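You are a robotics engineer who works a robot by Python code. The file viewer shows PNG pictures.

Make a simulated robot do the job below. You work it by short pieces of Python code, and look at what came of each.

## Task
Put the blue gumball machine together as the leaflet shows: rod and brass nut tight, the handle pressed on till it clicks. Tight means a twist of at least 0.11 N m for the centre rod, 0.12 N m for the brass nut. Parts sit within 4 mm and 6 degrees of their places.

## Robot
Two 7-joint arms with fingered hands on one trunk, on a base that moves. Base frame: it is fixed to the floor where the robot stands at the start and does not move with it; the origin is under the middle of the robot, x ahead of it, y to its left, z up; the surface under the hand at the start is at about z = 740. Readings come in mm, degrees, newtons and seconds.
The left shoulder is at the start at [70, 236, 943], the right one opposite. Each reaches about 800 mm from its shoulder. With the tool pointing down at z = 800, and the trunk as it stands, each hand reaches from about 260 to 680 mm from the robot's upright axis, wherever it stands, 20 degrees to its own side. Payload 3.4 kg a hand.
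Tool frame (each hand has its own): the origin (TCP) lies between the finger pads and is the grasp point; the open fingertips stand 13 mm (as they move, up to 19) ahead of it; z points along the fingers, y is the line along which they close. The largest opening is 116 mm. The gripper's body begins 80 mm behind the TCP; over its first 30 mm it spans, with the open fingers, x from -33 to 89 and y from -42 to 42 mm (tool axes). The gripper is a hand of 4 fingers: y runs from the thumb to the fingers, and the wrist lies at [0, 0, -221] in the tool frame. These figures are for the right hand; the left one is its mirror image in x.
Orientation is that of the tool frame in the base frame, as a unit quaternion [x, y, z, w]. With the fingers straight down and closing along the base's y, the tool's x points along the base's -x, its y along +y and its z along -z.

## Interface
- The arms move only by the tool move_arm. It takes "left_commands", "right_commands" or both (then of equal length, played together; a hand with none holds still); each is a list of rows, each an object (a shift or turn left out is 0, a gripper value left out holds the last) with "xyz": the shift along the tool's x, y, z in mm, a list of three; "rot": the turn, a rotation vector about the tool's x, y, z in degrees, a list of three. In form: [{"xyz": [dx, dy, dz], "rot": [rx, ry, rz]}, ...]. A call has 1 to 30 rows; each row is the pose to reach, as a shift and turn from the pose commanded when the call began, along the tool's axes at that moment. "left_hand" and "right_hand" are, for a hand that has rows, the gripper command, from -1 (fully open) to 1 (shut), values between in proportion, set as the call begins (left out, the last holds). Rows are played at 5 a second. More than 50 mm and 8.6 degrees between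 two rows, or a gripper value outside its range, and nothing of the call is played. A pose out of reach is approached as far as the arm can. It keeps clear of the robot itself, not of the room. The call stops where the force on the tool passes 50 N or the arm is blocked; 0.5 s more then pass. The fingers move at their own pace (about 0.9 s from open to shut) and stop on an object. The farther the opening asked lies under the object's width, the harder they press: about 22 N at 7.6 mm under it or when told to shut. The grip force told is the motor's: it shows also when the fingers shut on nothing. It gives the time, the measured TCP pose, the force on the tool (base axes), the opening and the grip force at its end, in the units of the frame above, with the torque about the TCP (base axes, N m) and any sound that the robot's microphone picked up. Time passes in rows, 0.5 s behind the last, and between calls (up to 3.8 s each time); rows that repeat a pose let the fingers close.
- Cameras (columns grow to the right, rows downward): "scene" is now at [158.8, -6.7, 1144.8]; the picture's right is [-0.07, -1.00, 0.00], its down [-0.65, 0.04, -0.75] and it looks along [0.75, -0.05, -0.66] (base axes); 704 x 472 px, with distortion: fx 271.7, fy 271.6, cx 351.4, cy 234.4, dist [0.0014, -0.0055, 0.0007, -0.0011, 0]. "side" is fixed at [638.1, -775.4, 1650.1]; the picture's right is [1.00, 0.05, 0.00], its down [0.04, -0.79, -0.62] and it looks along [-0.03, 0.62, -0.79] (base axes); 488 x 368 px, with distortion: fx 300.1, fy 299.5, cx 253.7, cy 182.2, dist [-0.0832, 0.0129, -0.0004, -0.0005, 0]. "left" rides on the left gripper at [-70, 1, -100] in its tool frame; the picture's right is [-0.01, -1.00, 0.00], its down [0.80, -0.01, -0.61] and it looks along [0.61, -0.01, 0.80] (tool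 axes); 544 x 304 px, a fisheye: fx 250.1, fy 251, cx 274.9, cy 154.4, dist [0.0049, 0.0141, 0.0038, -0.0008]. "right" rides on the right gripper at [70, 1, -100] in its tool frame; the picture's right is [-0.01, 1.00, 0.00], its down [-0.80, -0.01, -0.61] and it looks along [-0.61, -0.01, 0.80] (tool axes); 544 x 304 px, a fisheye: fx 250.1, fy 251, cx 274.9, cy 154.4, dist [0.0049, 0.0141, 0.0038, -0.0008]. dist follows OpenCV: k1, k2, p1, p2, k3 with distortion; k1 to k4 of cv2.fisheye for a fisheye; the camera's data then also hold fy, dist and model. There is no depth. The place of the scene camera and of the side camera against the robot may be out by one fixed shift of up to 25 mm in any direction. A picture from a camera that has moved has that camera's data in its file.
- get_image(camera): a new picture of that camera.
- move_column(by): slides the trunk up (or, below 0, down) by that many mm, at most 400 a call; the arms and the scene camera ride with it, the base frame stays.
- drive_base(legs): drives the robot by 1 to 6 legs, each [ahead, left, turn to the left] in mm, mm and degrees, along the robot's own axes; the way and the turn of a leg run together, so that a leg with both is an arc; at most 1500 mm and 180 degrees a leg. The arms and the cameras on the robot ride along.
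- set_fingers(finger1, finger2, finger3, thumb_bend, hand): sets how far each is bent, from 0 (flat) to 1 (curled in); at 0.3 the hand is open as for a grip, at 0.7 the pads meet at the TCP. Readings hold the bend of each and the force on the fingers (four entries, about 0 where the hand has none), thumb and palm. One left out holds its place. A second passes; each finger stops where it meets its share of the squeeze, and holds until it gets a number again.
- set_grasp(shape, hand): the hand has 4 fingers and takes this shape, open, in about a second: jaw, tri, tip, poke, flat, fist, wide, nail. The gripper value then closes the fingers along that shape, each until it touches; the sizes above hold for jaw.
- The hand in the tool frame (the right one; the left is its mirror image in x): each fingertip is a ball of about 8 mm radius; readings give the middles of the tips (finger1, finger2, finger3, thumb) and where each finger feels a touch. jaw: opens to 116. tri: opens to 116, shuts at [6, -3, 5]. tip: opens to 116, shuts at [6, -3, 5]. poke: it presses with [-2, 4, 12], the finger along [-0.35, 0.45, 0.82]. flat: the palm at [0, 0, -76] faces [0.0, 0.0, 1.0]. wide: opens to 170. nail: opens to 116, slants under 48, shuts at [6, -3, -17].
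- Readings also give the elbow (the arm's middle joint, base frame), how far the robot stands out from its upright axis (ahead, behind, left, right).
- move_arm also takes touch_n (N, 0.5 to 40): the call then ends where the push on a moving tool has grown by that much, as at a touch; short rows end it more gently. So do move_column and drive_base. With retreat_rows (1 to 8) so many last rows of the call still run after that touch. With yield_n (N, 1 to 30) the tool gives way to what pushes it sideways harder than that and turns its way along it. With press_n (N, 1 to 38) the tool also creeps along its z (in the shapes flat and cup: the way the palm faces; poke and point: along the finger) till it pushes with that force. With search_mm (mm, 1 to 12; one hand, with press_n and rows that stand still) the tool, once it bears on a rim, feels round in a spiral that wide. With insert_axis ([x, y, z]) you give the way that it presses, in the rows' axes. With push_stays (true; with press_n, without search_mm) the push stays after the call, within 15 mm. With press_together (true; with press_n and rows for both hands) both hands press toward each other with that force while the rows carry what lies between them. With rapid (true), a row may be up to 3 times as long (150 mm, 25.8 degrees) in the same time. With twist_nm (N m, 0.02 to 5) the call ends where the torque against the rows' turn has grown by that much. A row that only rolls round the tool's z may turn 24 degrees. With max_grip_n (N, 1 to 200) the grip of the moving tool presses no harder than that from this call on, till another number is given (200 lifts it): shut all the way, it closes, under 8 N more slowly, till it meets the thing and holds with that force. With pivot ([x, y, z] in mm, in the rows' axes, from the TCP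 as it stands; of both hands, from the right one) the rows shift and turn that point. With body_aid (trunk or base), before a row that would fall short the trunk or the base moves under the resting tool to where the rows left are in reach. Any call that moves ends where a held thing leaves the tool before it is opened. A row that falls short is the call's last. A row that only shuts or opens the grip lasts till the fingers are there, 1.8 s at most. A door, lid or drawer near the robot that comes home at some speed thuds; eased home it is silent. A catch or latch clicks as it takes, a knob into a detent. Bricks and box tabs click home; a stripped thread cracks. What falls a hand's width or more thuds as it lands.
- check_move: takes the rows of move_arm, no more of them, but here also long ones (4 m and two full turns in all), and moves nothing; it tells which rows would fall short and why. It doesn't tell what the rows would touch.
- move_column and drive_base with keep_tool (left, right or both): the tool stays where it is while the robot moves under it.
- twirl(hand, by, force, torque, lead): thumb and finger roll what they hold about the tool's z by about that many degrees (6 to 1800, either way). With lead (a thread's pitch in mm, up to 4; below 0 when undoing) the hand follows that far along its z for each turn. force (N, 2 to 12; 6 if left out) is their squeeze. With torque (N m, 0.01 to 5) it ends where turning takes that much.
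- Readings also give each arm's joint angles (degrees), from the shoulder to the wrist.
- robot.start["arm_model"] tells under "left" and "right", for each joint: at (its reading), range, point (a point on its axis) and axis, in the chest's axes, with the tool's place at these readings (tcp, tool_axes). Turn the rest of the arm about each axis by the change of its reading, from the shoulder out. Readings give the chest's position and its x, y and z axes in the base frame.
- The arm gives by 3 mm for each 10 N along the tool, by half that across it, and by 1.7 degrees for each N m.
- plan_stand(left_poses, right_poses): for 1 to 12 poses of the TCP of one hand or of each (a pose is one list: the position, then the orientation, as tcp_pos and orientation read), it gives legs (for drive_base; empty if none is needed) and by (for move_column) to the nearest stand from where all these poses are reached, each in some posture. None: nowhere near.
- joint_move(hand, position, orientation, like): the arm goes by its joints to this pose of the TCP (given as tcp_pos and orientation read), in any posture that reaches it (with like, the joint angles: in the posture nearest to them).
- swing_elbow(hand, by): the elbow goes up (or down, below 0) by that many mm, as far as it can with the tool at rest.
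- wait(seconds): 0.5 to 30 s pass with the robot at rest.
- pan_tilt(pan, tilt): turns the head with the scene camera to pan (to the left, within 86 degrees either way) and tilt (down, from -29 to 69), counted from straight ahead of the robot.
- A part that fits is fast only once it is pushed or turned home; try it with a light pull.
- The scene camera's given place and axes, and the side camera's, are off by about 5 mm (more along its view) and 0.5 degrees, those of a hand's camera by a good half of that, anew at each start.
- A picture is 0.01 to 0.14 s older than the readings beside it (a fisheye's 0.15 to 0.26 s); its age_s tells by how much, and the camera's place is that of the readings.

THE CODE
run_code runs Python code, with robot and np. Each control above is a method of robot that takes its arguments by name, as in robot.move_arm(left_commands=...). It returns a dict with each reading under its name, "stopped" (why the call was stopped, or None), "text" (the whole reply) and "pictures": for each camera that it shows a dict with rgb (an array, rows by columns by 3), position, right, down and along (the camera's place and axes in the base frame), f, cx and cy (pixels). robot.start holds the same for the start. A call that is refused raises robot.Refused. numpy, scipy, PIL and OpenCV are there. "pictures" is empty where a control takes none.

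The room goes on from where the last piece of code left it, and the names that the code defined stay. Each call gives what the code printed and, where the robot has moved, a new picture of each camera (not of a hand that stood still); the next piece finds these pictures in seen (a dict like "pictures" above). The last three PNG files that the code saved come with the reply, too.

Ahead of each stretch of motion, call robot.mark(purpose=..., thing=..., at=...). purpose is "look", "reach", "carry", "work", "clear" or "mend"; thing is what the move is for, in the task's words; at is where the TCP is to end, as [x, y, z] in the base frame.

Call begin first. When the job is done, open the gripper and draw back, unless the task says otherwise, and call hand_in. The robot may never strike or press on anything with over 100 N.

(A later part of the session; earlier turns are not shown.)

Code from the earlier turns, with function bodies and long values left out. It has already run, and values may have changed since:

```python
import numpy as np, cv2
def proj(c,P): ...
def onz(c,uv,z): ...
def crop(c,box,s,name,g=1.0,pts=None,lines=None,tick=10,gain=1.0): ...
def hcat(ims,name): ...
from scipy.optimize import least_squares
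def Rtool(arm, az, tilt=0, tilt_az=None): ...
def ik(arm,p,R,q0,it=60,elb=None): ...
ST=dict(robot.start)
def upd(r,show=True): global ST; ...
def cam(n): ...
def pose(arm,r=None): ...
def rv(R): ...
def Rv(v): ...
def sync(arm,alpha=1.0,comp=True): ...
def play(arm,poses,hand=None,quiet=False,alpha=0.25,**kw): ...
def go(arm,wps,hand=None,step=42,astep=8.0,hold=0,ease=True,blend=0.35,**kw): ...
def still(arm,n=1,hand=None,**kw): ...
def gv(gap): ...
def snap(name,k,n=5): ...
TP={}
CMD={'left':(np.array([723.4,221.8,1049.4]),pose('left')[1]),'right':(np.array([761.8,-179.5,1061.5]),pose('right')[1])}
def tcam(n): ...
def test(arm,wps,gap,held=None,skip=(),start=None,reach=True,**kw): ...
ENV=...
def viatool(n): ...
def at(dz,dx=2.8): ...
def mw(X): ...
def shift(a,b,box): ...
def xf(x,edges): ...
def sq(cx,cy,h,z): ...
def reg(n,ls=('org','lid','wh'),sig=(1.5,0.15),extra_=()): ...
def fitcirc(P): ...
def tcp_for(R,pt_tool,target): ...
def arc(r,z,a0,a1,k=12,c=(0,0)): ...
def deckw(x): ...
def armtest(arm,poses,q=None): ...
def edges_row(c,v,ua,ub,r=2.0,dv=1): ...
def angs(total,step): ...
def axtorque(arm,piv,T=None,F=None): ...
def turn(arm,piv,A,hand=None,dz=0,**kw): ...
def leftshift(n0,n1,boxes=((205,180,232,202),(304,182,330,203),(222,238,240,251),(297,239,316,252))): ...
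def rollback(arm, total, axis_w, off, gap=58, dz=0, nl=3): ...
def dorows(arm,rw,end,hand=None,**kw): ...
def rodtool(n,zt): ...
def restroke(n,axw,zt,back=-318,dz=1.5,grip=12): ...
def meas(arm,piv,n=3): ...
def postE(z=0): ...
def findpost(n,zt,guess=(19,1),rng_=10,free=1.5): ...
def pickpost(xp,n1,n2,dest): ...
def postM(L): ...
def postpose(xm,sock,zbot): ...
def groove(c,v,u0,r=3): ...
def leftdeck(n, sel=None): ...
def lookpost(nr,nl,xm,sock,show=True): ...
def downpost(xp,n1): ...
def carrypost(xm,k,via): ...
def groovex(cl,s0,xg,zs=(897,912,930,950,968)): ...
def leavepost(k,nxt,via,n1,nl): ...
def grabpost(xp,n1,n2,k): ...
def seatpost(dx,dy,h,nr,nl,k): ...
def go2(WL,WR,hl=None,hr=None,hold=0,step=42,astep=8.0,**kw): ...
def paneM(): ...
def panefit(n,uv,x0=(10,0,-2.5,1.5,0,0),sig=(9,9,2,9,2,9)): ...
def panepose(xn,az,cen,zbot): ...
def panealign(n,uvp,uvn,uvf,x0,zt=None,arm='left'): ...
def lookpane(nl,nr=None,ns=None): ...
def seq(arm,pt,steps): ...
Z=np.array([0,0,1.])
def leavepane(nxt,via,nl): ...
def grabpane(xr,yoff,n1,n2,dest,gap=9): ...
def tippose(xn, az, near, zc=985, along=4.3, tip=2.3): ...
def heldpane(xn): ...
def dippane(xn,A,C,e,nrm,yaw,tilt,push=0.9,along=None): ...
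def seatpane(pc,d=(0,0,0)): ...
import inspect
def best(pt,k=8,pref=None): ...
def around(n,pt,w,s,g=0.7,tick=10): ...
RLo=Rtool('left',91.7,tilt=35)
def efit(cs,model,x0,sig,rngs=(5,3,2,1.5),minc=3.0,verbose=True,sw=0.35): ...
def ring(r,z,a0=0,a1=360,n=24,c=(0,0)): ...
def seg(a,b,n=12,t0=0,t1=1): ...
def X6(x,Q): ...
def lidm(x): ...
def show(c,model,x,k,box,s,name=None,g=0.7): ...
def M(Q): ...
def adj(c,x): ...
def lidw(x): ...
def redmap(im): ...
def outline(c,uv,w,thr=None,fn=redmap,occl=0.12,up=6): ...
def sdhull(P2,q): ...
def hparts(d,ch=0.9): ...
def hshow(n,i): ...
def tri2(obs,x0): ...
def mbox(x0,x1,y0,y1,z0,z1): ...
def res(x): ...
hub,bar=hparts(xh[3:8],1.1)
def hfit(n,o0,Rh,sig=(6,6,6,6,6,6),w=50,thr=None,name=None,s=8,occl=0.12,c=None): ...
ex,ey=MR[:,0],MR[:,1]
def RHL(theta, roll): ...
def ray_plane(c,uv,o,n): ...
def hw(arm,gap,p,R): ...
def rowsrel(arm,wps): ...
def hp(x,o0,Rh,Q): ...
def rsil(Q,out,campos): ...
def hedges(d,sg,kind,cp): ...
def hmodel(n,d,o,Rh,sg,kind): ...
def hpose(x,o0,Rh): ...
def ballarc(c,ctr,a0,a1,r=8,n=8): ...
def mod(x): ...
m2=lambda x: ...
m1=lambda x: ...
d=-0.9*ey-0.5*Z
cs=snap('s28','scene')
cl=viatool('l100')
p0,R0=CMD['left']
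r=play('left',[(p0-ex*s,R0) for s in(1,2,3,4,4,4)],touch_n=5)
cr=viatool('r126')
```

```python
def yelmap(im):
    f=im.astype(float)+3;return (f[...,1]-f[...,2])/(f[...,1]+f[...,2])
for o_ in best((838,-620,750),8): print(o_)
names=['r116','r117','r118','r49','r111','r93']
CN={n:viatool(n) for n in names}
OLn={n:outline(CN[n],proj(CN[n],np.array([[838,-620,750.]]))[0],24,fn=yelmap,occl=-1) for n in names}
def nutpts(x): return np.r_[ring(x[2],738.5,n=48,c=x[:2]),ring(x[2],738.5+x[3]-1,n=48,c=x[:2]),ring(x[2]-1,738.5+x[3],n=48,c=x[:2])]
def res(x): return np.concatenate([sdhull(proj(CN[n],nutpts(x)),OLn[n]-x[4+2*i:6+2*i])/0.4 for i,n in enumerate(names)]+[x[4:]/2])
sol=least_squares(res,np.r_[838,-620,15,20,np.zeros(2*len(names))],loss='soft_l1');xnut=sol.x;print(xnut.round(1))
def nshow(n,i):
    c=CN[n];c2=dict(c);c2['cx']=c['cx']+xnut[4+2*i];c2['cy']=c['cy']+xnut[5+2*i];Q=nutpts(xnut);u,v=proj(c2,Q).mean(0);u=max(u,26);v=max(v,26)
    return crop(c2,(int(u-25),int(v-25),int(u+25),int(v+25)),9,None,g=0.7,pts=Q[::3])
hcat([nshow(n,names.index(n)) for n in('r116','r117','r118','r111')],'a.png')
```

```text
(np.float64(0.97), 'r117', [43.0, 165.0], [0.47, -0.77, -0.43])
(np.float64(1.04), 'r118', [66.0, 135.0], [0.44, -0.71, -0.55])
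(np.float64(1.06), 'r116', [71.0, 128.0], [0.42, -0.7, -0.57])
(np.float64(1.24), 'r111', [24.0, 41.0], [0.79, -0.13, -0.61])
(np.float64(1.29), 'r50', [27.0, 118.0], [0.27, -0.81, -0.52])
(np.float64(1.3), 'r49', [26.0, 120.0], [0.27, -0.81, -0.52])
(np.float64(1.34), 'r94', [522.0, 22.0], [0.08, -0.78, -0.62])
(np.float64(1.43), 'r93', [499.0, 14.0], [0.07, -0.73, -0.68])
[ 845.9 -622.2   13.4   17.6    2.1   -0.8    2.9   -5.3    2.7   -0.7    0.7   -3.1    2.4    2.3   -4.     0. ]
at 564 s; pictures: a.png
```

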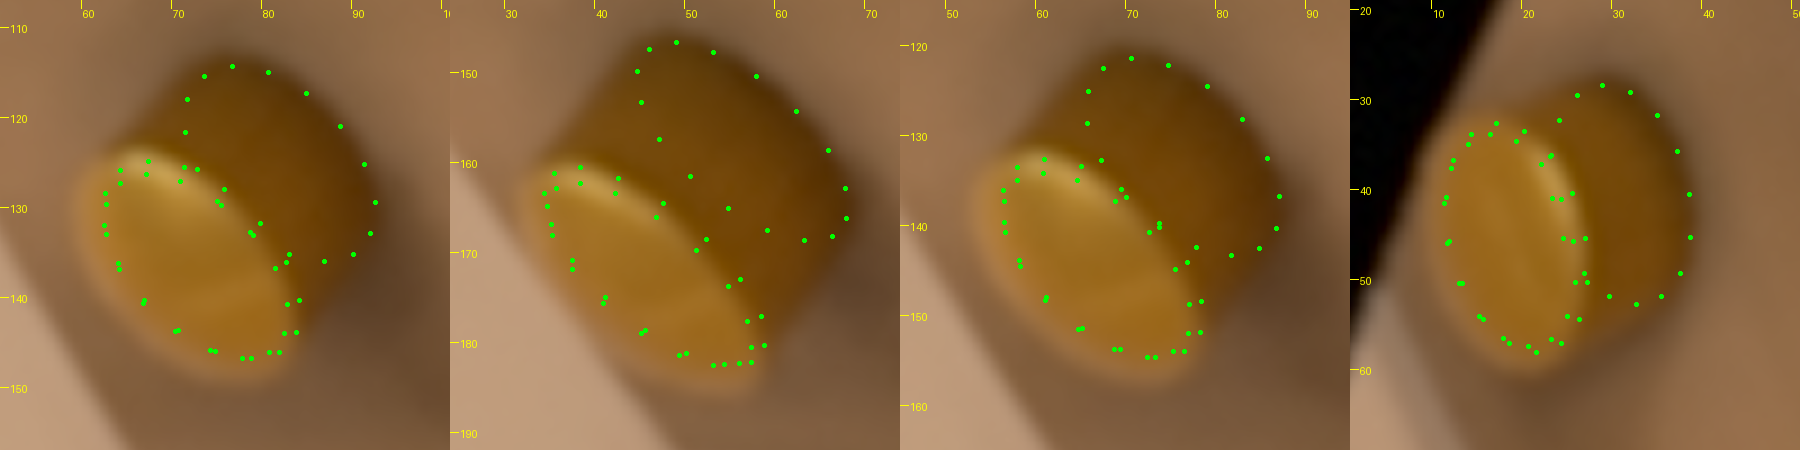

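```python
c=CN['r116'];crop(c,(30,90,330,200),6,'a.png',g=0.8)
print(onz(c,np.array([(70,163),(100,164.5),(250,167),(300,167),(450,166.5),(520,165)]),738.5).round(1))
def nm(x,n): return [(n,ring(x[2],738.5+x[3],n=36,c=x[:2])),]
print(onz(c,np.array([(71.8,136.3)]),759).round(1))
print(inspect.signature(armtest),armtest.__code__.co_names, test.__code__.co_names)
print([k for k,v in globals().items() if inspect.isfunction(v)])
```

```text
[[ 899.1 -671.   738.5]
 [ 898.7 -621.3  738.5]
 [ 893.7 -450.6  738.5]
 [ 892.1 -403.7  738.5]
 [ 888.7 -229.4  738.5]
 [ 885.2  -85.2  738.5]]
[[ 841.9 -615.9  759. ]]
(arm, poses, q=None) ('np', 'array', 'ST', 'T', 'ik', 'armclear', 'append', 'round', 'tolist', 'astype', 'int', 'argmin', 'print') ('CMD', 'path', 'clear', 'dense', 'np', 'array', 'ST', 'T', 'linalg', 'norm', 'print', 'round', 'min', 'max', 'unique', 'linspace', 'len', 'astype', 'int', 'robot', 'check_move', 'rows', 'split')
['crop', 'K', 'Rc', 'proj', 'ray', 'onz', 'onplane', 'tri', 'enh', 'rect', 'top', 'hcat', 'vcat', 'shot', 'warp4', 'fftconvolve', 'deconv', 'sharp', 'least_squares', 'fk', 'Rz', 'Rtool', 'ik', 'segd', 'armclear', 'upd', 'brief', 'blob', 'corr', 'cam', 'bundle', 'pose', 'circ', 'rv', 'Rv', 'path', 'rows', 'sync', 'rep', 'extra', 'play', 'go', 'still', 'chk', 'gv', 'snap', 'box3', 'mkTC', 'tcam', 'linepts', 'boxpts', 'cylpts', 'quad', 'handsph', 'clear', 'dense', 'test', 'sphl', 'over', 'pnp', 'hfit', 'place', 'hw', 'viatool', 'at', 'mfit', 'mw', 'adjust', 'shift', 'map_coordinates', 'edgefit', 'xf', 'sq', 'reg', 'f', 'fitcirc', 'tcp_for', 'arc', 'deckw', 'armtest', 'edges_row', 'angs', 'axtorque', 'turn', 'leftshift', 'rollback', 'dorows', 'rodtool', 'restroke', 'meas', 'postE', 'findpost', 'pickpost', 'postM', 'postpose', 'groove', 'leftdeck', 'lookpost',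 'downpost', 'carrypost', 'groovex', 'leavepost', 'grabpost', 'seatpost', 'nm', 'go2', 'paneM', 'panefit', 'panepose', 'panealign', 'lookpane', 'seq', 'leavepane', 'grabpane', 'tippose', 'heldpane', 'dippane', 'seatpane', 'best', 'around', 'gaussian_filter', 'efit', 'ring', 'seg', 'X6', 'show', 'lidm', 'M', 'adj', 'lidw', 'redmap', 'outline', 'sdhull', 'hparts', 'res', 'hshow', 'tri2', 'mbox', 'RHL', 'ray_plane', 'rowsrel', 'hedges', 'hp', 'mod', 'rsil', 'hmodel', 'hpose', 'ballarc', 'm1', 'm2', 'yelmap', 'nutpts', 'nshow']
at 564 s; pictures: a.png
```

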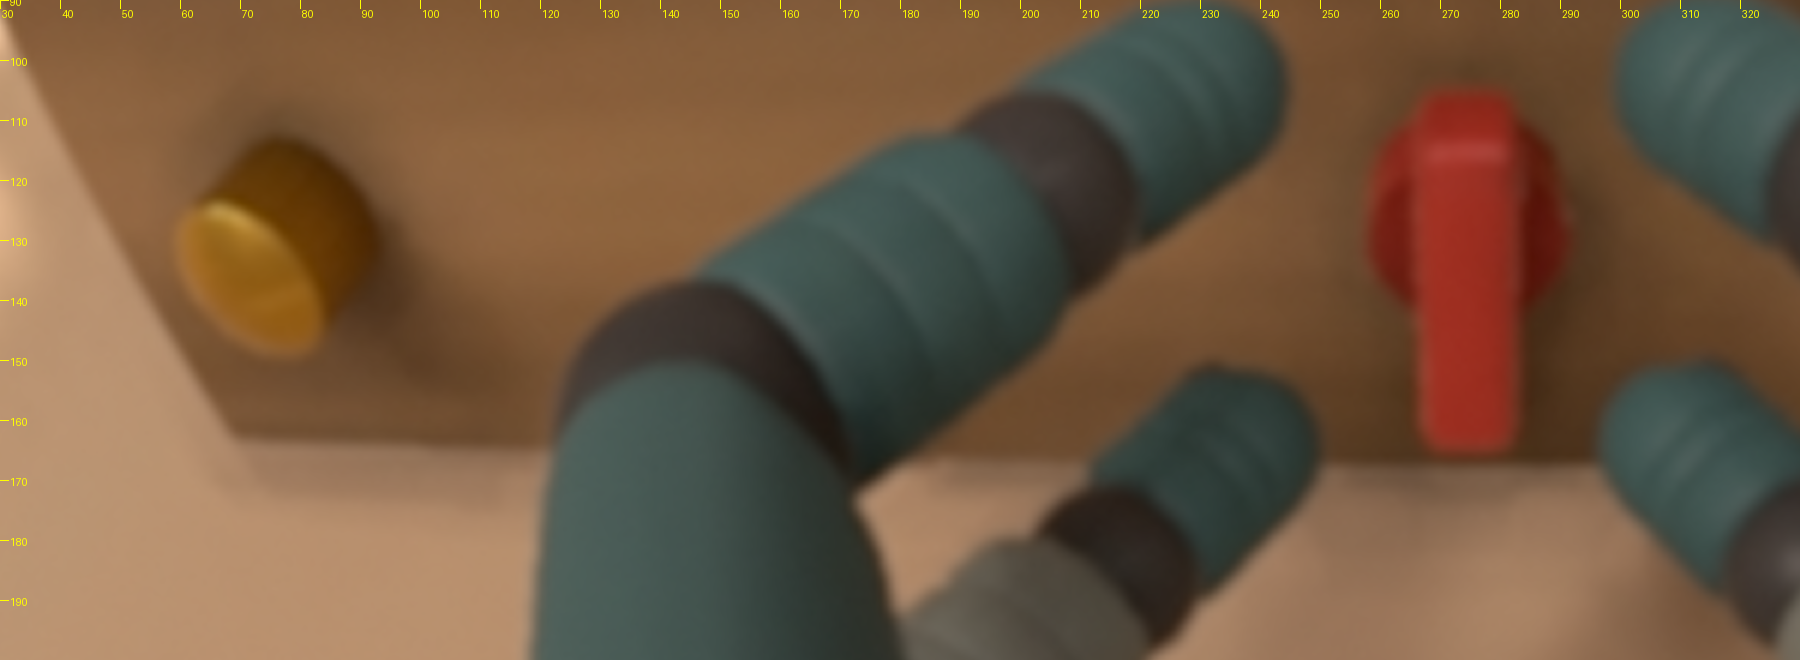

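```python
DS=np.array([55,-100,-60.])
RN=Rtool('right',180,tilt=1.5);NUT=np.array([842.,-617.5])
p0,R0=CMD['right']
preN=np.array([797,-610,850.])-DS
WRb=[(p0+[5,-35,45],R0),(np.array([700,-330,945.]),Rtool('right',-130,tilt=15)),(preN,RN)]
test('right',WRb,40);q=armtest('right',WRb)
print('--nut');q1=armtest('right',WRb+[(np.r_[NUT,752]-DS,RN)])
print('--rod')
for az in(-180,-150,-90,0,90,130,150):
    q2=ik if 0 else None
poses=[(np.array([780,-300,1000.])-DS,RN)]+[(np.array([738.6,18.6,1012.])-DS,Rtool('right',az)) for az in(-180,-130,-80,-30,20,70,120,140)]
r=robot.check_move(right_commands=rowsrel('right',WRb+[(np.r_[NUT,752]-DS,RN)]+poses[:2]));print(r['text'])
print(armtest('right',WRb+poses[:2]))
pL,RLc=CMD['left']
preL=np.array([733,185,990.])-DS
WLb=[(pL+[0,45,5],RLc),(pL+[8,130,45],RLc),(np.array([650,235,950.]),RLc@Rv(rv(RLc.T@RLo)*0.4)),(preL,RLo)]
print('--left',np.linalg.norm(rv(RLc.T@RLo)));test('left',WLb,18);print(armtest('left',WLb))
```

```text
clearance 31 rows {'housing': (23, 0, [-19.0, -28.0, 5.0]), 'sp3': (26, 0, [-19.0, -28.0, 5.0]), 'mp0': (38, 0, [-19.0, -28.0, 5.0]), 'mp3': (35, 0, [-19.0, -28.0, 5.0]), 'tray': (22, 0, [-19.0, -28.0, 5.0])}
shoulder-wrist 325 466
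every row is in reach
right 
min 0 (95, np.float64(0.1), [484.0, -500.0, 1168.0], [52, 61, -76, 121, -97, 58, 52])
end (253, np.float64(0.0), [443.0, -532.0, 1211.0], [57, 74, -72, 84, -98, 74, 100])
--nut
min 0 (95, np.float64(0.1), [484.0, -500.0, 1168.0], [52, 61, -76, 121, -97, 58, 52])
end (204, np.float64(0.0), [505.0, -482.0, 1158.0], [54, 55, -74, 54, -99, 65, 88])
--rod
every row is in reach
right fingertips at the last pose, as now bent (base frame): [[664.0, 154.0, 1067.0], [702.0, 154.0, 1068.0], [703.0, 82.0, 1067.0], [665.0, 82.0, 1067.0]]
min 0 (95, np.float64(0.1), [484.0, -500.0, 1168.0], [52, 61, -76, 121, -97, 58, 52])
end (174, np.float64(0.0), [604.0, -167.0, 1222.0], [80, -17, -71, 66, -109, 105, 170])
[  79.54  -17.48  -71.46   66.06 -108.51  105.29  169.62]
--left 104.49092927818067
clearance 37 rows {'leaflet': (18, 0, [-19.0, -41.0, -42.0]), 'housing': (12, 5, [19.0, 17.0, 5.0]), 'sp1': (22, 4, [19.0, 36.0, -15.0]), 'mp0': (28, 3, [19.0, 36.0, -15.0]), 'mp2': (33, 3, [19.0, 36.0, -15.0]), 'mech': (15, 0, [19.0, 36.0, -15.0]), 'chute': (-3, 0, [19.0, -36.0, -15.0]), 'plate': (17, 0, [19.0, -41.0, -42.0]), 'tray': (12, 5, [19.0, 17.0, 5.0])}
shoulder-wrist 388 506
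every row is in reach
left 
min 0 (107, np.float64(0.0), [371.0, 331.0, 1021.0], [-1, 33, -31, 69, 135, -74, -126])
end (273, np.float64(0.0), [375.0, 468.0, 1227.0], [-9, 83, 8, 107, 117, -81, -164])
[  -8.89   83.05    8.39  107.37  116.9   -81.21 -164.49]
at 564 s; pictures: scene, side
```

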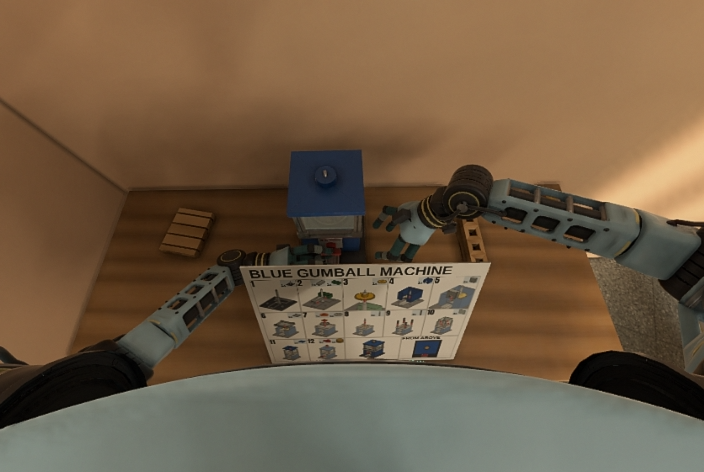

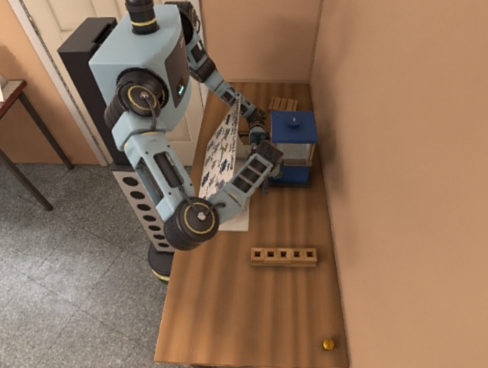

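```python
robot.mark(purpose="clear", thing="red handle", at=[float(v) for v in preL])
play('left',[(pL+[1.2,0,-0.5],RLc)]*2,hand=gv(19))
assert max(ST['left_finger forces'])<1.5
r=play('left',[(pL+[1.2,0,-0.5]+ey*s+Z*s*0.06,RLc) for s in(5,14,26,42)],touch_n=4)
snap('l101','left');cr=snap('r127','right')
hcat([crop(cr,(235,110,305,170),11,None,g=0.5,tick=5),crop(cam('l101'),(212,100,332,220),5.5,None,g=0.6)],'a.png')
```

```text
left t 565.3 tcp [621.1  22.1 822.4] err [ 0.  -0.   1.1] rot [-0.1  0.1  0. ] F [0.7, -0.1, 0.1] T [-0.01, 0.02, 0.0] gap 18.5 grip 0.1 ff [0.0, 0.1, 0.2, 0.0, 0.0, 0.0]
    j [0, 28, -34, 70, 133, -70, -126] elbow [373, 312, 1010] chest z 1259.2 tips [[-18.8, 17.4, 4.4], [18.5, 17.9, 4.2], [18.2, -18.2, 5.0], [-17.7, -17.1, 4.9]]
  > left joints allow a turn about the tool's z of: [50.0, -310.0]
left t 567.4 tcp [620.6  64.  824.6] err [ 0.8 -0.1  0.8] rot [-0.1  0.1  0. ] F [-0.5, -0.3, -0.3] T [-0.02, 0.01, 0.02] gap 18.4 grip 0.1 ff [0.0, 0.1, 0.0, 0.0, 0.0, 0.0]
    j [-1, 33, -32, 69, 136, -74, -127] elbow [369, 331, 1021] chest z 1259.1 tips [[-18.8, 17.4, 4.4], [18.5, 17.9, 4.2], [18.2, -18.2, 5.0], [-17.7, -17.1, 4.9]]
  > left joints allow a turn about the tool's z of: [50.0, -310.0]
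at 567 s; pictures: scene, left, side, a.png
```

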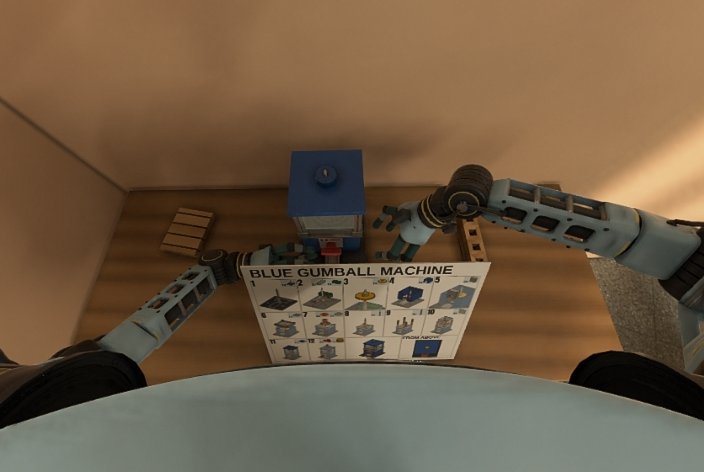

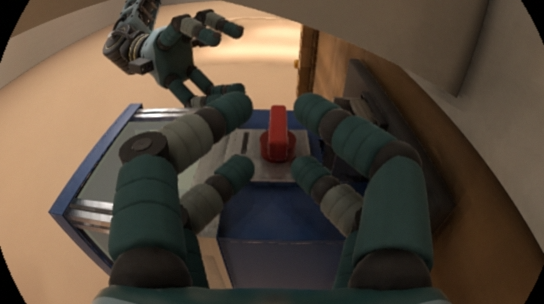

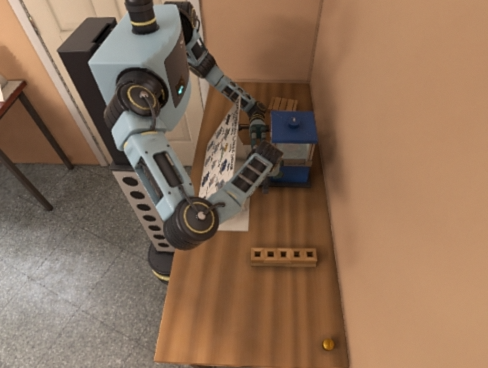

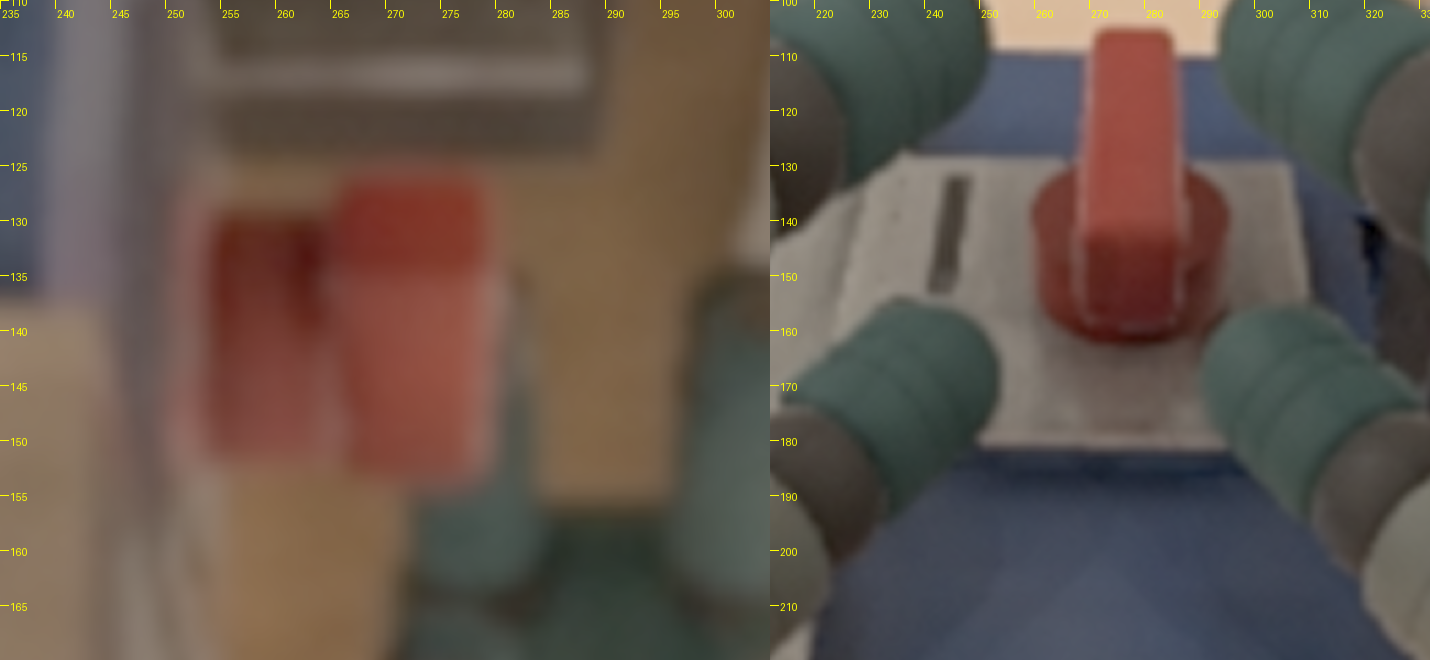

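```python
DS=np.array([55,-95,-60.]);preL=np.array([733,190,990.])-DS;preN=np.array([797,-610,850.])-DS
ENV['handle']=M(np.r_[hub,bar]@np.c_[[0,1,0],[0,0,-1],[-1,0,0]].T+[-75,0,821.5])
p0,R0=CMD['right']
WRb=[(p0+[5,-35,45],R0),(np.array([700,-330,945.]),Rtool('right',-130,tilt=15)),(preN,RN)]
WLb=[(pL+[8,135,45],RLc),(np.array([650,235,950.]),RLc@Rv(rv(RLc.T@RLo)*0.4)),(preL,RLo)]
go('left',WLb[:1],quiet=True,ease=False)
robot.mark(purpose="reach", thing="brass nut", at=[842.0,-617.0,752.0])
go2(WLb[1:],WRb,hl=-1.0,hr=gv(40))
r=robot.drive_base(legs=[[55,-95,0]]);upd(r);print(r['stopped'],ST['robot x, y, heading'])
r=robot.move_column(by=-60);upd(r);print(r['stopped'],ST['chest position'])
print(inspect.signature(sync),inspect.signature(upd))
print(pose('right')[0],pose('left')[0],CMD['right'][0],CMD['left'][0])
```

```text
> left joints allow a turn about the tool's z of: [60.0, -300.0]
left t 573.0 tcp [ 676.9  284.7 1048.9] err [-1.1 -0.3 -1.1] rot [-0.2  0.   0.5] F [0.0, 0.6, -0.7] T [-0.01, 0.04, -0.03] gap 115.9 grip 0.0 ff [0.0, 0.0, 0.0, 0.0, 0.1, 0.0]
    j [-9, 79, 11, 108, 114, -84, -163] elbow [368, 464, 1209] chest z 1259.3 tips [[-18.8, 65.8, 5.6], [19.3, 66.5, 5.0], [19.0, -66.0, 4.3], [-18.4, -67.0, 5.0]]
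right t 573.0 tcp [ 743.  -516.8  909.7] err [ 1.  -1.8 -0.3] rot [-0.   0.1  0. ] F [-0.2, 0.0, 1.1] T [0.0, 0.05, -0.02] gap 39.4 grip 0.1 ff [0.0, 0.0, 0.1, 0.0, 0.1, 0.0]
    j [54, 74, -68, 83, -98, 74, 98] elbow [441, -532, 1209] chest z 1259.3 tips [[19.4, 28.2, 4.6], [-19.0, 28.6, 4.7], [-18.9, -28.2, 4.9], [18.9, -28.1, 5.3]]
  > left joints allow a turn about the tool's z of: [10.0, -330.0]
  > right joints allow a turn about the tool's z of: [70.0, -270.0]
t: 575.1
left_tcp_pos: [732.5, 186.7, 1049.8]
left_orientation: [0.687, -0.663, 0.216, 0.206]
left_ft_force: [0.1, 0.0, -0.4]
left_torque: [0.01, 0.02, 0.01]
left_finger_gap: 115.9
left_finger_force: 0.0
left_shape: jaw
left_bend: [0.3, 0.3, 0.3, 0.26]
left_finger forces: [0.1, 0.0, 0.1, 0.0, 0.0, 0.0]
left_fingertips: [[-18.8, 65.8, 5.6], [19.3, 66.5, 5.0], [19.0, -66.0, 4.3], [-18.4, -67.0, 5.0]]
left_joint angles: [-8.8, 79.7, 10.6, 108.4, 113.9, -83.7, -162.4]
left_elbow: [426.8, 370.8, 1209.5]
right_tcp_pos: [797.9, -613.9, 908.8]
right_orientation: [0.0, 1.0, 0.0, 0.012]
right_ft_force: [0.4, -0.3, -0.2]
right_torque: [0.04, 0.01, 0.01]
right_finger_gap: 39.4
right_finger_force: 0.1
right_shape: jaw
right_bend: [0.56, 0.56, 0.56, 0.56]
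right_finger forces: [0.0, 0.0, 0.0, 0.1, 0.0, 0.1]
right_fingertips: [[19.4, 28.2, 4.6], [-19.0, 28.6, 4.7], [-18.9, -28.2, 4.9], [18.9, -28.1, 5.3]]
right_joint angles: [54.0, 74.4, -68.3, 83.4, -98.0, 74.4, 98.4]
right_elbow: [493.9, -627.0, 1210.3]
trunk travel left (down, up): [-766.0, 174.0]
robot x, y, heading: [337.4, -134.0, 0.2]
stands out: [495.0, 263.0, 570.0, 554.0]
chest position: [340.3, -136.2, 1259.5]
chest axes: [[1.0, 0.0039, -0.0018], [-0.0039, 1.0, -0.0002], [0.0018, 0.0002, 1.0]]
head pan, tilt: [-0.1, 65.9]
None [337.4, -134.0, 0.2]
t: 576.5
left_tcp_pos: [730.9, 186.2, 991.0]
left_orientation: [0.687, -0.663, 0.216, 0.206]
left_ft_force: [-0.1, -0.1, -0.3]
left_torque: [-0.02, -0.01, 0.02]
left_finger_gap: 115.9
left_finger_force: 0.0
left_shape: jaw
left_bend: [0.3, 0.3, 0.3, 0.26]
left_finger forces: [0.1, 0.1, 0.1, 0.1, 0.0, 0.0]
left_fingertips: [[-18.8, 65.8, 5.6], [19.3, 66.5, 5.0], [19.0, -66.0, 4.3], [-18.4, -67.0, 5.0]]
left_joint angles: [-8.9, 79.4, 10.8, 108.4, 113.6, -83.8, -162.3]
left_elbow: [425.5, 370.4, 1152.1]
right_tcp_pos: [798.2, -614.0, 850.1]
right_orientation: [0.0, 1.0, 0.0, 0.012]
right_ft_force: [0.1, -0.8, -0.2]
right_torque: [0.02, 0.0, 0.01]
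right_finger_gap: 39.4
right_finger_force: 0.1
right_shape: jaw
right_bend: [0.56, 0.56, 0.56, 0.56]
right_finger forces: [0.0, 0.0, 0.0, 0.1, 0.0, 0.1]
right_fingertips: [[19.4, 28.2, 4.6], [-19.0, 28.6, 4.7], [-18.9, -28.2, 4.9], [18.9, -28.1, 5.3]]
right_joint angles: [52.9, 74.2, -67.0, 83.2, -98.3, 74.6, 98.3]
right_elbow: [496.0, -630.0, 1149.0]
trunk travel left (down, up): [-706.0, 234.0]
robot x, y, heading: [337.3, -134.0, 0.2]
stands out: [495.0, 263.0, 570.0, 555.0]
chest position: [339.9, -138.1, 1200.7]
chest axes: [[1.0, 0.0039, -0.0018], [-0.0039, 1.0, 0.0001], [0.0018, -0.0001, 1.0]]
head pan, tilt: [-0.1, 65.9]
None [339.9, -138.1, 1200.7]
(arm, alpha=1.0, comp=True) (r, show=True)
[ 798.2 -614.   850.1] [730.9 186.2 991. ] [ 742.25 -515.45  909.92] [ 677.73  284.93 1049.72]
at 576 s; pictures: scene, right, left, side
```

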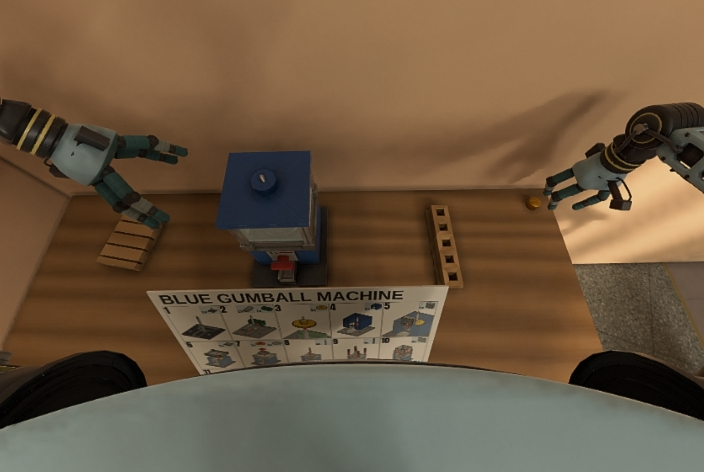

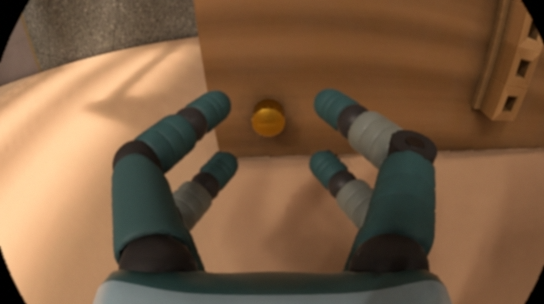

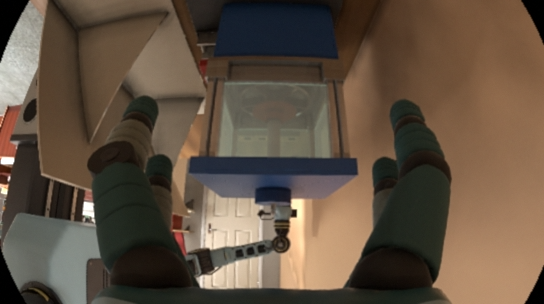

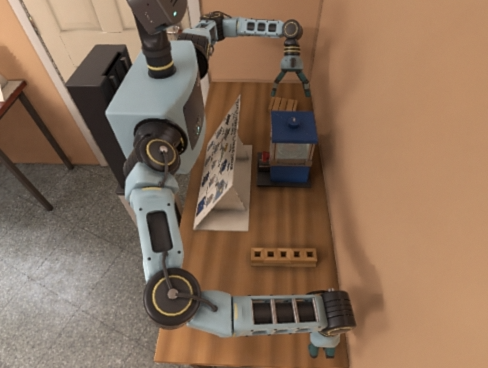

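```python
sync('right');sync('left');print(CMD['right'][0],CMD['left'][0])
snap('r128','right');snap('l102','left');snap('s29','scene')
c=viatool('r128');g=onz(c,np.array([(267.8,121.5)]),759)[0];print(g)
def nutm(x,n,o=180): return [(n,ring(x[2]-0.4,738.5+x[3]-.4,o+80,o+280,16,c=x[:2])),(n,ring(x[2],738.5,o-75,o+75,12,c=x[:2])),(n,ring(x[2]-.5,738.5+x[3]-.5,o-60,o+60,10,c=x[:2]))]
xn_=efit({'a':c},lambda x:nutm(x,'a'),[g[0],g[1],15,20.5],[5,5,2,3],rngs=(3,2,1.5))
show(c,lambda x:nutm(x,'a'),xn_,'a',(235,85,305,165),11,'a.png')
print(onz(c,np.array([(245,156),(300,154.5)]),738.5))
```

```text
[ 798.2 -614.   850.1] [730.9 186.2 991. ]
[ 840.1  -618.68  759.  ]
fit [ 842.93 -618.77   15.42   17.98]
  n [16, 12, 10] mean [-0.02, 0.03, -0.0] sd [0.16, 0.14, 0.2]
  +- [0.21 0.09 0.09 0.39]
[[ 895.8  -645.37  738.5 ]
 [ 894.58 -585.46  738.5 ]]
at 576 s; pictures: a.png
```

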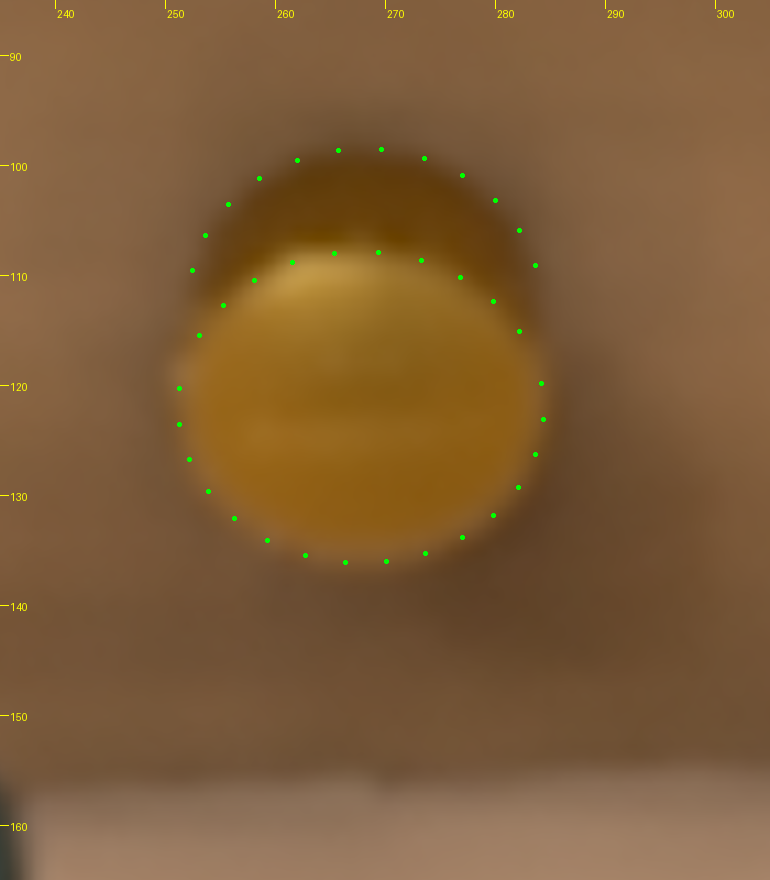

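```python
p0,R0=CMD['right']
pn=np.r_[xn_[:2],750.3]-R0@[0,0,4.5]+[-1,0,1.5];print(pn)
go('right',[(pn+[-8,1,42],R0),(pn+[0,0,20],R0)],step=22,hand=gv(30),ease=False,quiet=True)
r=go('right',[(pn,R0)],step=5,ease=False,touch_n=2.5,hold=2)
snap('r129','right');tc=tcam('r129');p,R=TP['r129'][2]
NR,NH=15.3,18.3
def nutT(x,n,R_=None,parts=(0,1,2)):
    # tool axes; origin: centre of the nut's top; z down
    E=[ring(NR-0.4,0.4,80,280,16),ring(NR,NH,-60,60,12),ring(NR-.5,.5,-60,60,10)]
    return [(n,X6(x,E[i])) for i in parts]
o=(np.r_[xn_[:2],738.5+NH]-p)@R;print(o)
x0=np.r_[o,0,-1.4,0]
hcat([show(tc,lambda x:nutT(x,'a'),x0,'a',(212,80,332,200),7)],'a.png')
```

```text
[ 841.82 -618.77  756.3 ]
  > right joints allow a turn about the tool's z of: [80.0, -260.0]
right t 579.3 tcp [ 842.9 -619.3  754.6] err [ 1.1 -0.5 -1.7] rot [0. 0. 0.] F [0.4, 0.5, 0.0] T [-0.02, 0.0, -0.01] gap 30.8 grip 0.0 ff [0.1, 0.1, 0.1, 0.0, 0.0, 0.1]
    j [51, 54, -69, 54, -101, 67, 88] elbow [555, -578, 1092] chest z 1200.6 tips [[18.9, 22.2, 3.4], [-19.2, 23.2, 4.3], [-19.4, -23.4, 3.6], [18.7, -22.9, 5.1]]
  > left_mean force: [-0.56, 0.21, -0.05]
  > right_mean force: [0.34, -0.24, -0.75]
  > right joints allow a turn about the tool's z of: [80.0, -260.0]
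[-0.08  0.53 -2.2 ]
at 579 s; pictures: scene, right, side, a.png
```

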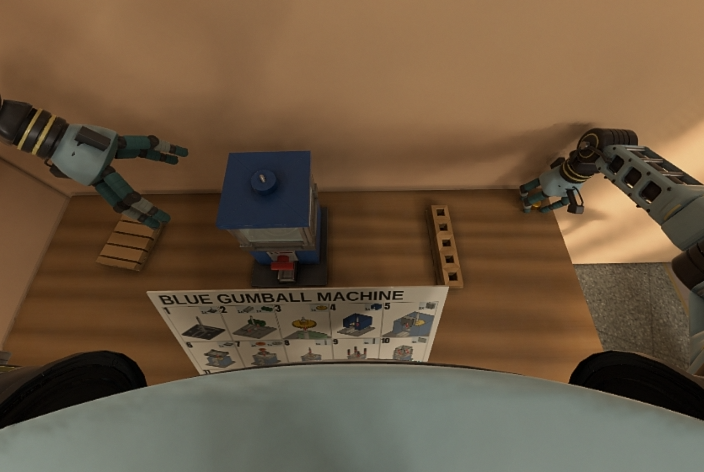

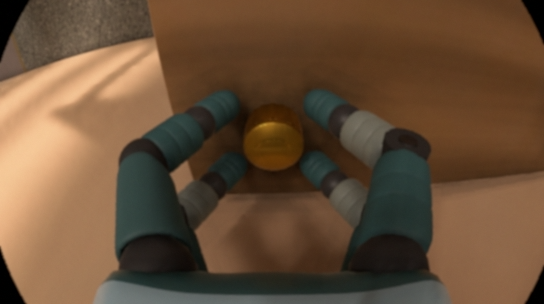

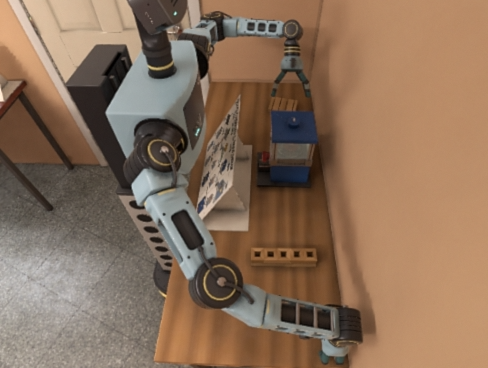

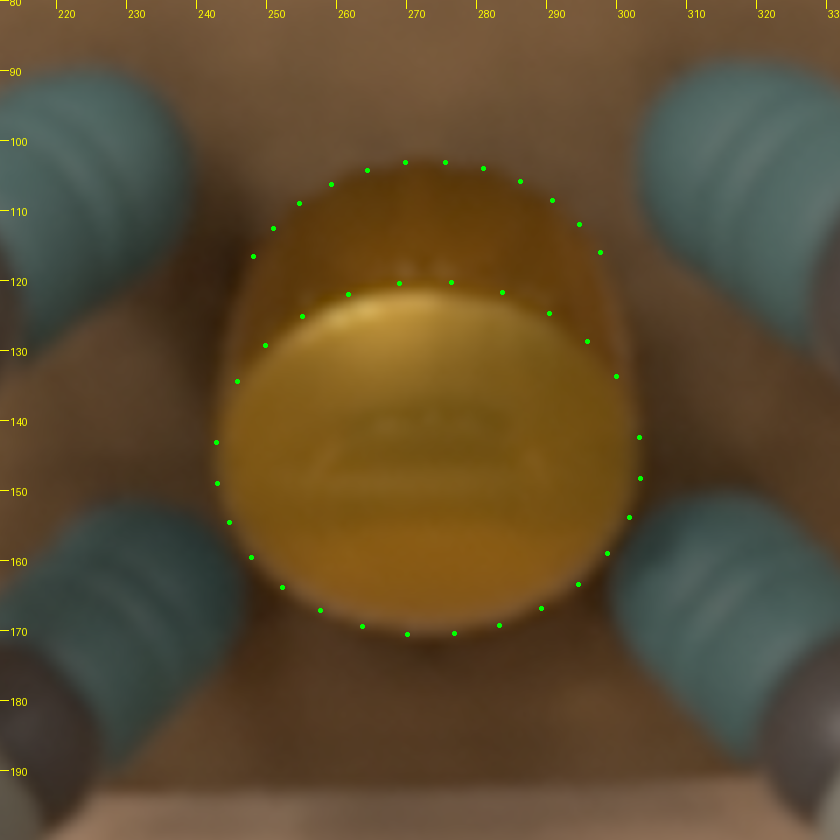

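```python
p0,R0=CMD['right']
still('right',5,hand=1.0,max_grip_n=14)
ff=ST['right_finger forces']
if min(ff[0],ff[1],ff[2],ff[4])>3:
    robot.mark(purpose="carry", thing="brass nut", at=[738.6,18.6,1025.0])
    play('right',[(p0+[-d*.2,0,d],R0) for d in (3,9,18,30,42,42)])
snap('r130','right');tc=tcam('r130')
xt=efit({'a':tc},lambda x:nutT(x,'a'),x0,[2,2,2,2,2,.01],rngs=(3,2,1.5))
show(tc,lambda x:nutT(x,'a'),xt,'a',(212,80,332,200),7,'a.png')
```

```text
right t 581.6 tcp [ 842.8 -619.3  754.3] err [ 0.7 -0.4 -1.6] rot [0. 0. 0.] F [0.4, 1.0, 0.2] T [-0.02, -0.02, 0.01] gap 2.2 grip 9.5 ff [14.0, 8.2, 11.5, 0.1, 10.5, 0.0]
    j [51, 54, -69, 54, -101, 67, 88] elbow [555, -578, 1092] chest z 1200.6 tips [[19.3, 5.6, 3.4], [-19.3, 5.1, 1.9], [-19.3, -7.8, 3.4], [19.9, -3.5, 3.2]]
  > left_mean force: [-0.11, -0.13, -0.08]
  > right_mean force: [0.0, -0.02, 0.16]
  > right_touch: [[15.4, 1.8, 3.9], [-14.5, 4.3, 1.4], [-14.9, -6.4, 3.9], [15.6, -1.5, 2.9]]
  > right joints allow a turn about the tool's z of: [80.0, -260.0]
right t 583.3 tcp [ 834.2 -619.4  797.9] err [ 0.5 -0.5  0. ] rot [0. 0. 0.] F [0.1, -0.3, -0.1] T [0.03, 0.01, 0.0] gap 0.4 grip 14.0 ff [21.3, 11.3, 14.9, 0.0, 0.0, 0.0]
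    j [52, 62, -68, 65, -101, 71, 92] elbow [539, -600, 1116] chest z 1199.8 tips [[19.5, 5.2, 3.2], [-19.3, 5.1, 1.9], [-18.8, -6.2, 2.3], [20.4, -3.4, 3.5]]
  > right_touch: [[16.2, 1.6, 2.4], [-13.9, 2.6, 3.4], [-14.6, -5.5, 5.0], -]
  > right joints allow a turn about the tool's z of: [80.0, -260.0]
fit [-0.47 -0.76 -3.04  3.74  2.74 -0.  ]
  n [13, 4, 4] mean [-0.03, 0.14, -0.1] sd [0.64, 0.68, 0.9]
  +- [0.36 0.21 0.49 1.31 0.64 0.01]
at 583 s; pictures: scene, right, side, a.png
```

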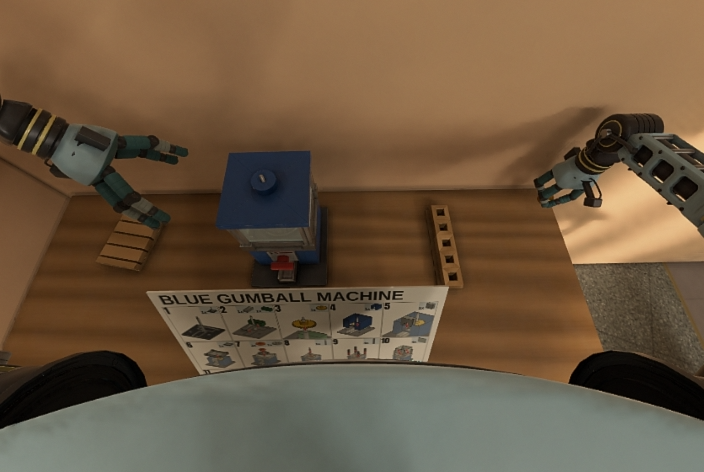

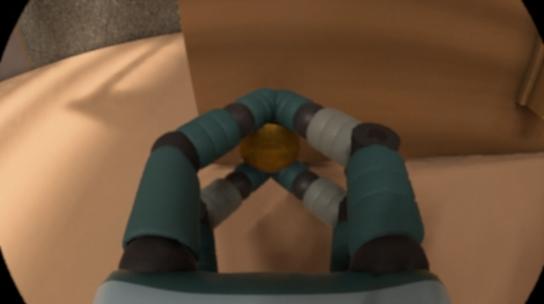

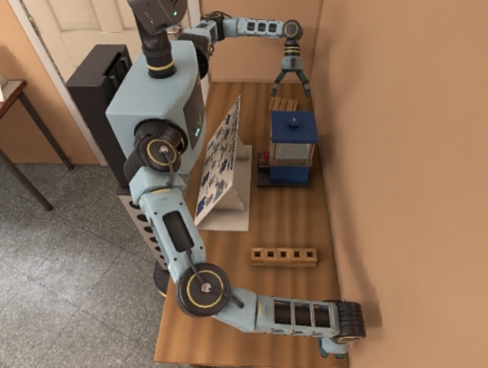

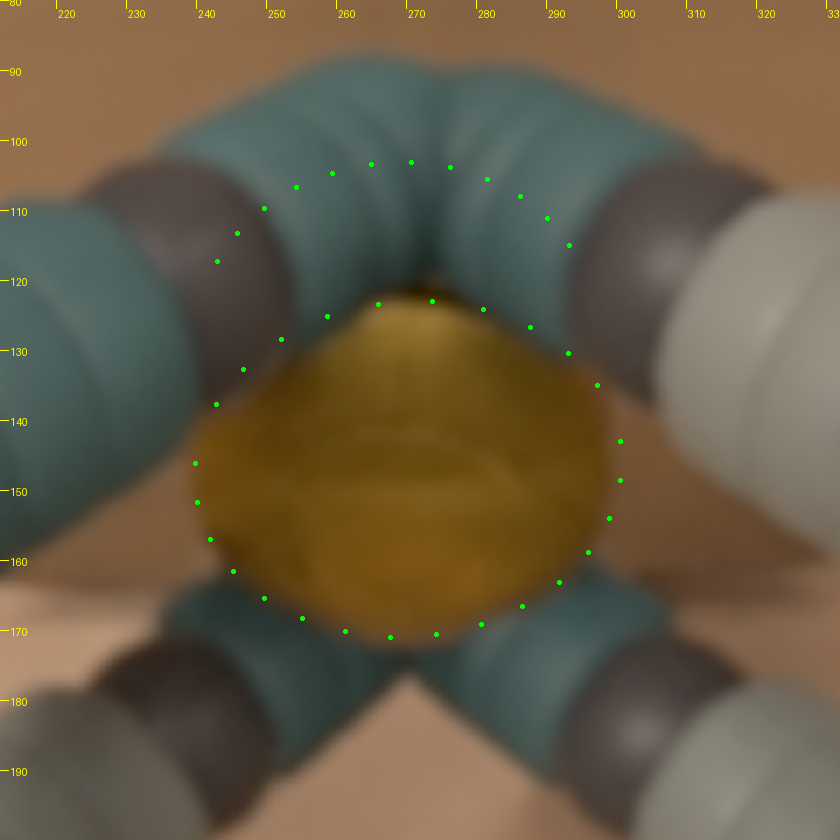

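```python
ENV['lefthand']=hw('left',116,*pose('left'))[0]
heldN=np.r_[ring(15.4,-3,n=12),ring(15.4,15.5,n=12)]
AZ0=118
W1=[(np.array([775,-530,925.]),Rtool('right',-135)),(np.array([748,-330,1040.]),Rtool('right',-40))]
W2=[(np.array([740,-140,1058.]),Rtool('right',45)),(np.array([738.8,18.4,1049.]),Rtool('right',AZ0))]
test('right',W1,4,held=heldN);test('right',W2,4,held=heldN,start=W1[-1],reach=False)
print(armtest('right',W1+W2))
r=robot.check_move(right_commands=rowsrel('right',W1+W2+[(np.array([738.8,18.4,1010.]),Rtool('right',AZ0))]));print(r['text'])
```

```text
clearance 39 rows {'wall': 23}
shoulder-wrist 347 508
every row is in reach
right 
clearance 45 rows {'spindle': (24, 41, 'held'), 'boss': (37, 43, 'held')}
shoulder-wrist 349 518
min 3 (155, np.float64(0.0), [663.0, -270.0, 1206.0], [90, -17, -76, 65, -96, 103, -127])
end (155, np.float64(0.0), [663.0, -270.0, 1206.0], [90, -17, -76, 65, -96, 103, -127])
[  89.87  -16.51  -75.87   64.65  -96.28  102.76 -127.33]
right hand would fall short: row 3, 4, 5 (row 3: joint 3, 7 at its end (1 is at the shoulder); short by 64.0 mm and 95.0 degrees; another posture of the arm reaches the last pose; with body_aid the robot looks for a place from which the rows are in reach)
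right fingertips at the last pose, as now bent (base frame): [[733.0, 37.0, 1006.0], [751.0, 4.0, 1008.0], [740.0, -2.0, 1007.0], [726.0, 35.0, 1007.0]]
at 583 s; pictures: scene, side
```

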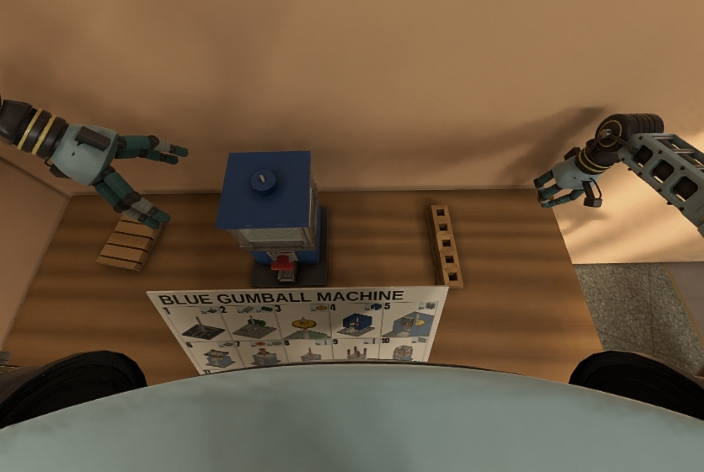

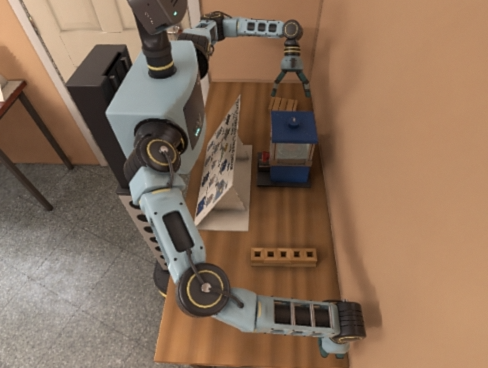

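```python
go('right',W1,ease=False,astep=8.4,quiet=True)
r=robot.check_move(right_commands=rowsrel('right',W2+[(np.array([738.8,18.4,1010.]),Rtool('right',AZ0))]));print(r['text'])
assert 'every row' in r['text']
go('right',W2,astep=8.4,hold=3)
cr=snap('r131','right');cl=snap('l103','left');cs=snap('s30','scene')
hcat([crop(cl,(232,185,322,275),9,None,g=0.6,tick=5),crop(cr,(202,40,342,200),5.06,None,g=0.6)],'a.png')
crop(cs,(225,130,305,210),10,'b.png',g=0.6,tick=5)
```

```text
> right joints allow a turn about the tool's z of: [150.0, -180.0]
every row is in reach
right fingertips at the last pose, as now bent (base frame): [[733.0, 38.0, 1007.0], [749.0, 3.0, 1009.0], [741.0, -1.0, 1007.0], [726.0, 35.0, 1008.0]]
right t 593.2 tcp [ 738.5   18.4 1050.2] err [-0.3  0.   1.2] rot [0.1 0.1 0.2] F [-0.7, -0.7, -1.4] T [0.02, -0.04, -0.02] gap 0.0 grip 13.4 ff [0.1, 0.0, 0.0, 0.0, 0.0, 0.0]
    j [95, -14, -81, 67, -88, 99, -126] elbow [664, -278, 1224] chest z 1197.7 tips [[18.8, 4.8, 3.1], [-18.8, 1.3, 1.7], [-19.1, -6.3, 2.9], [20.2, -3.2, 1.1]]
  > left_mean force: [-0.1, 0.09, -0.14]
  > right_mean force: [0.07, 0.01, -1.01]
  > right joints allow a turn about the tool's z of: [300.0, -40.0]
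at 593 s; pictures: scene, right, side, a.png, b.png
```

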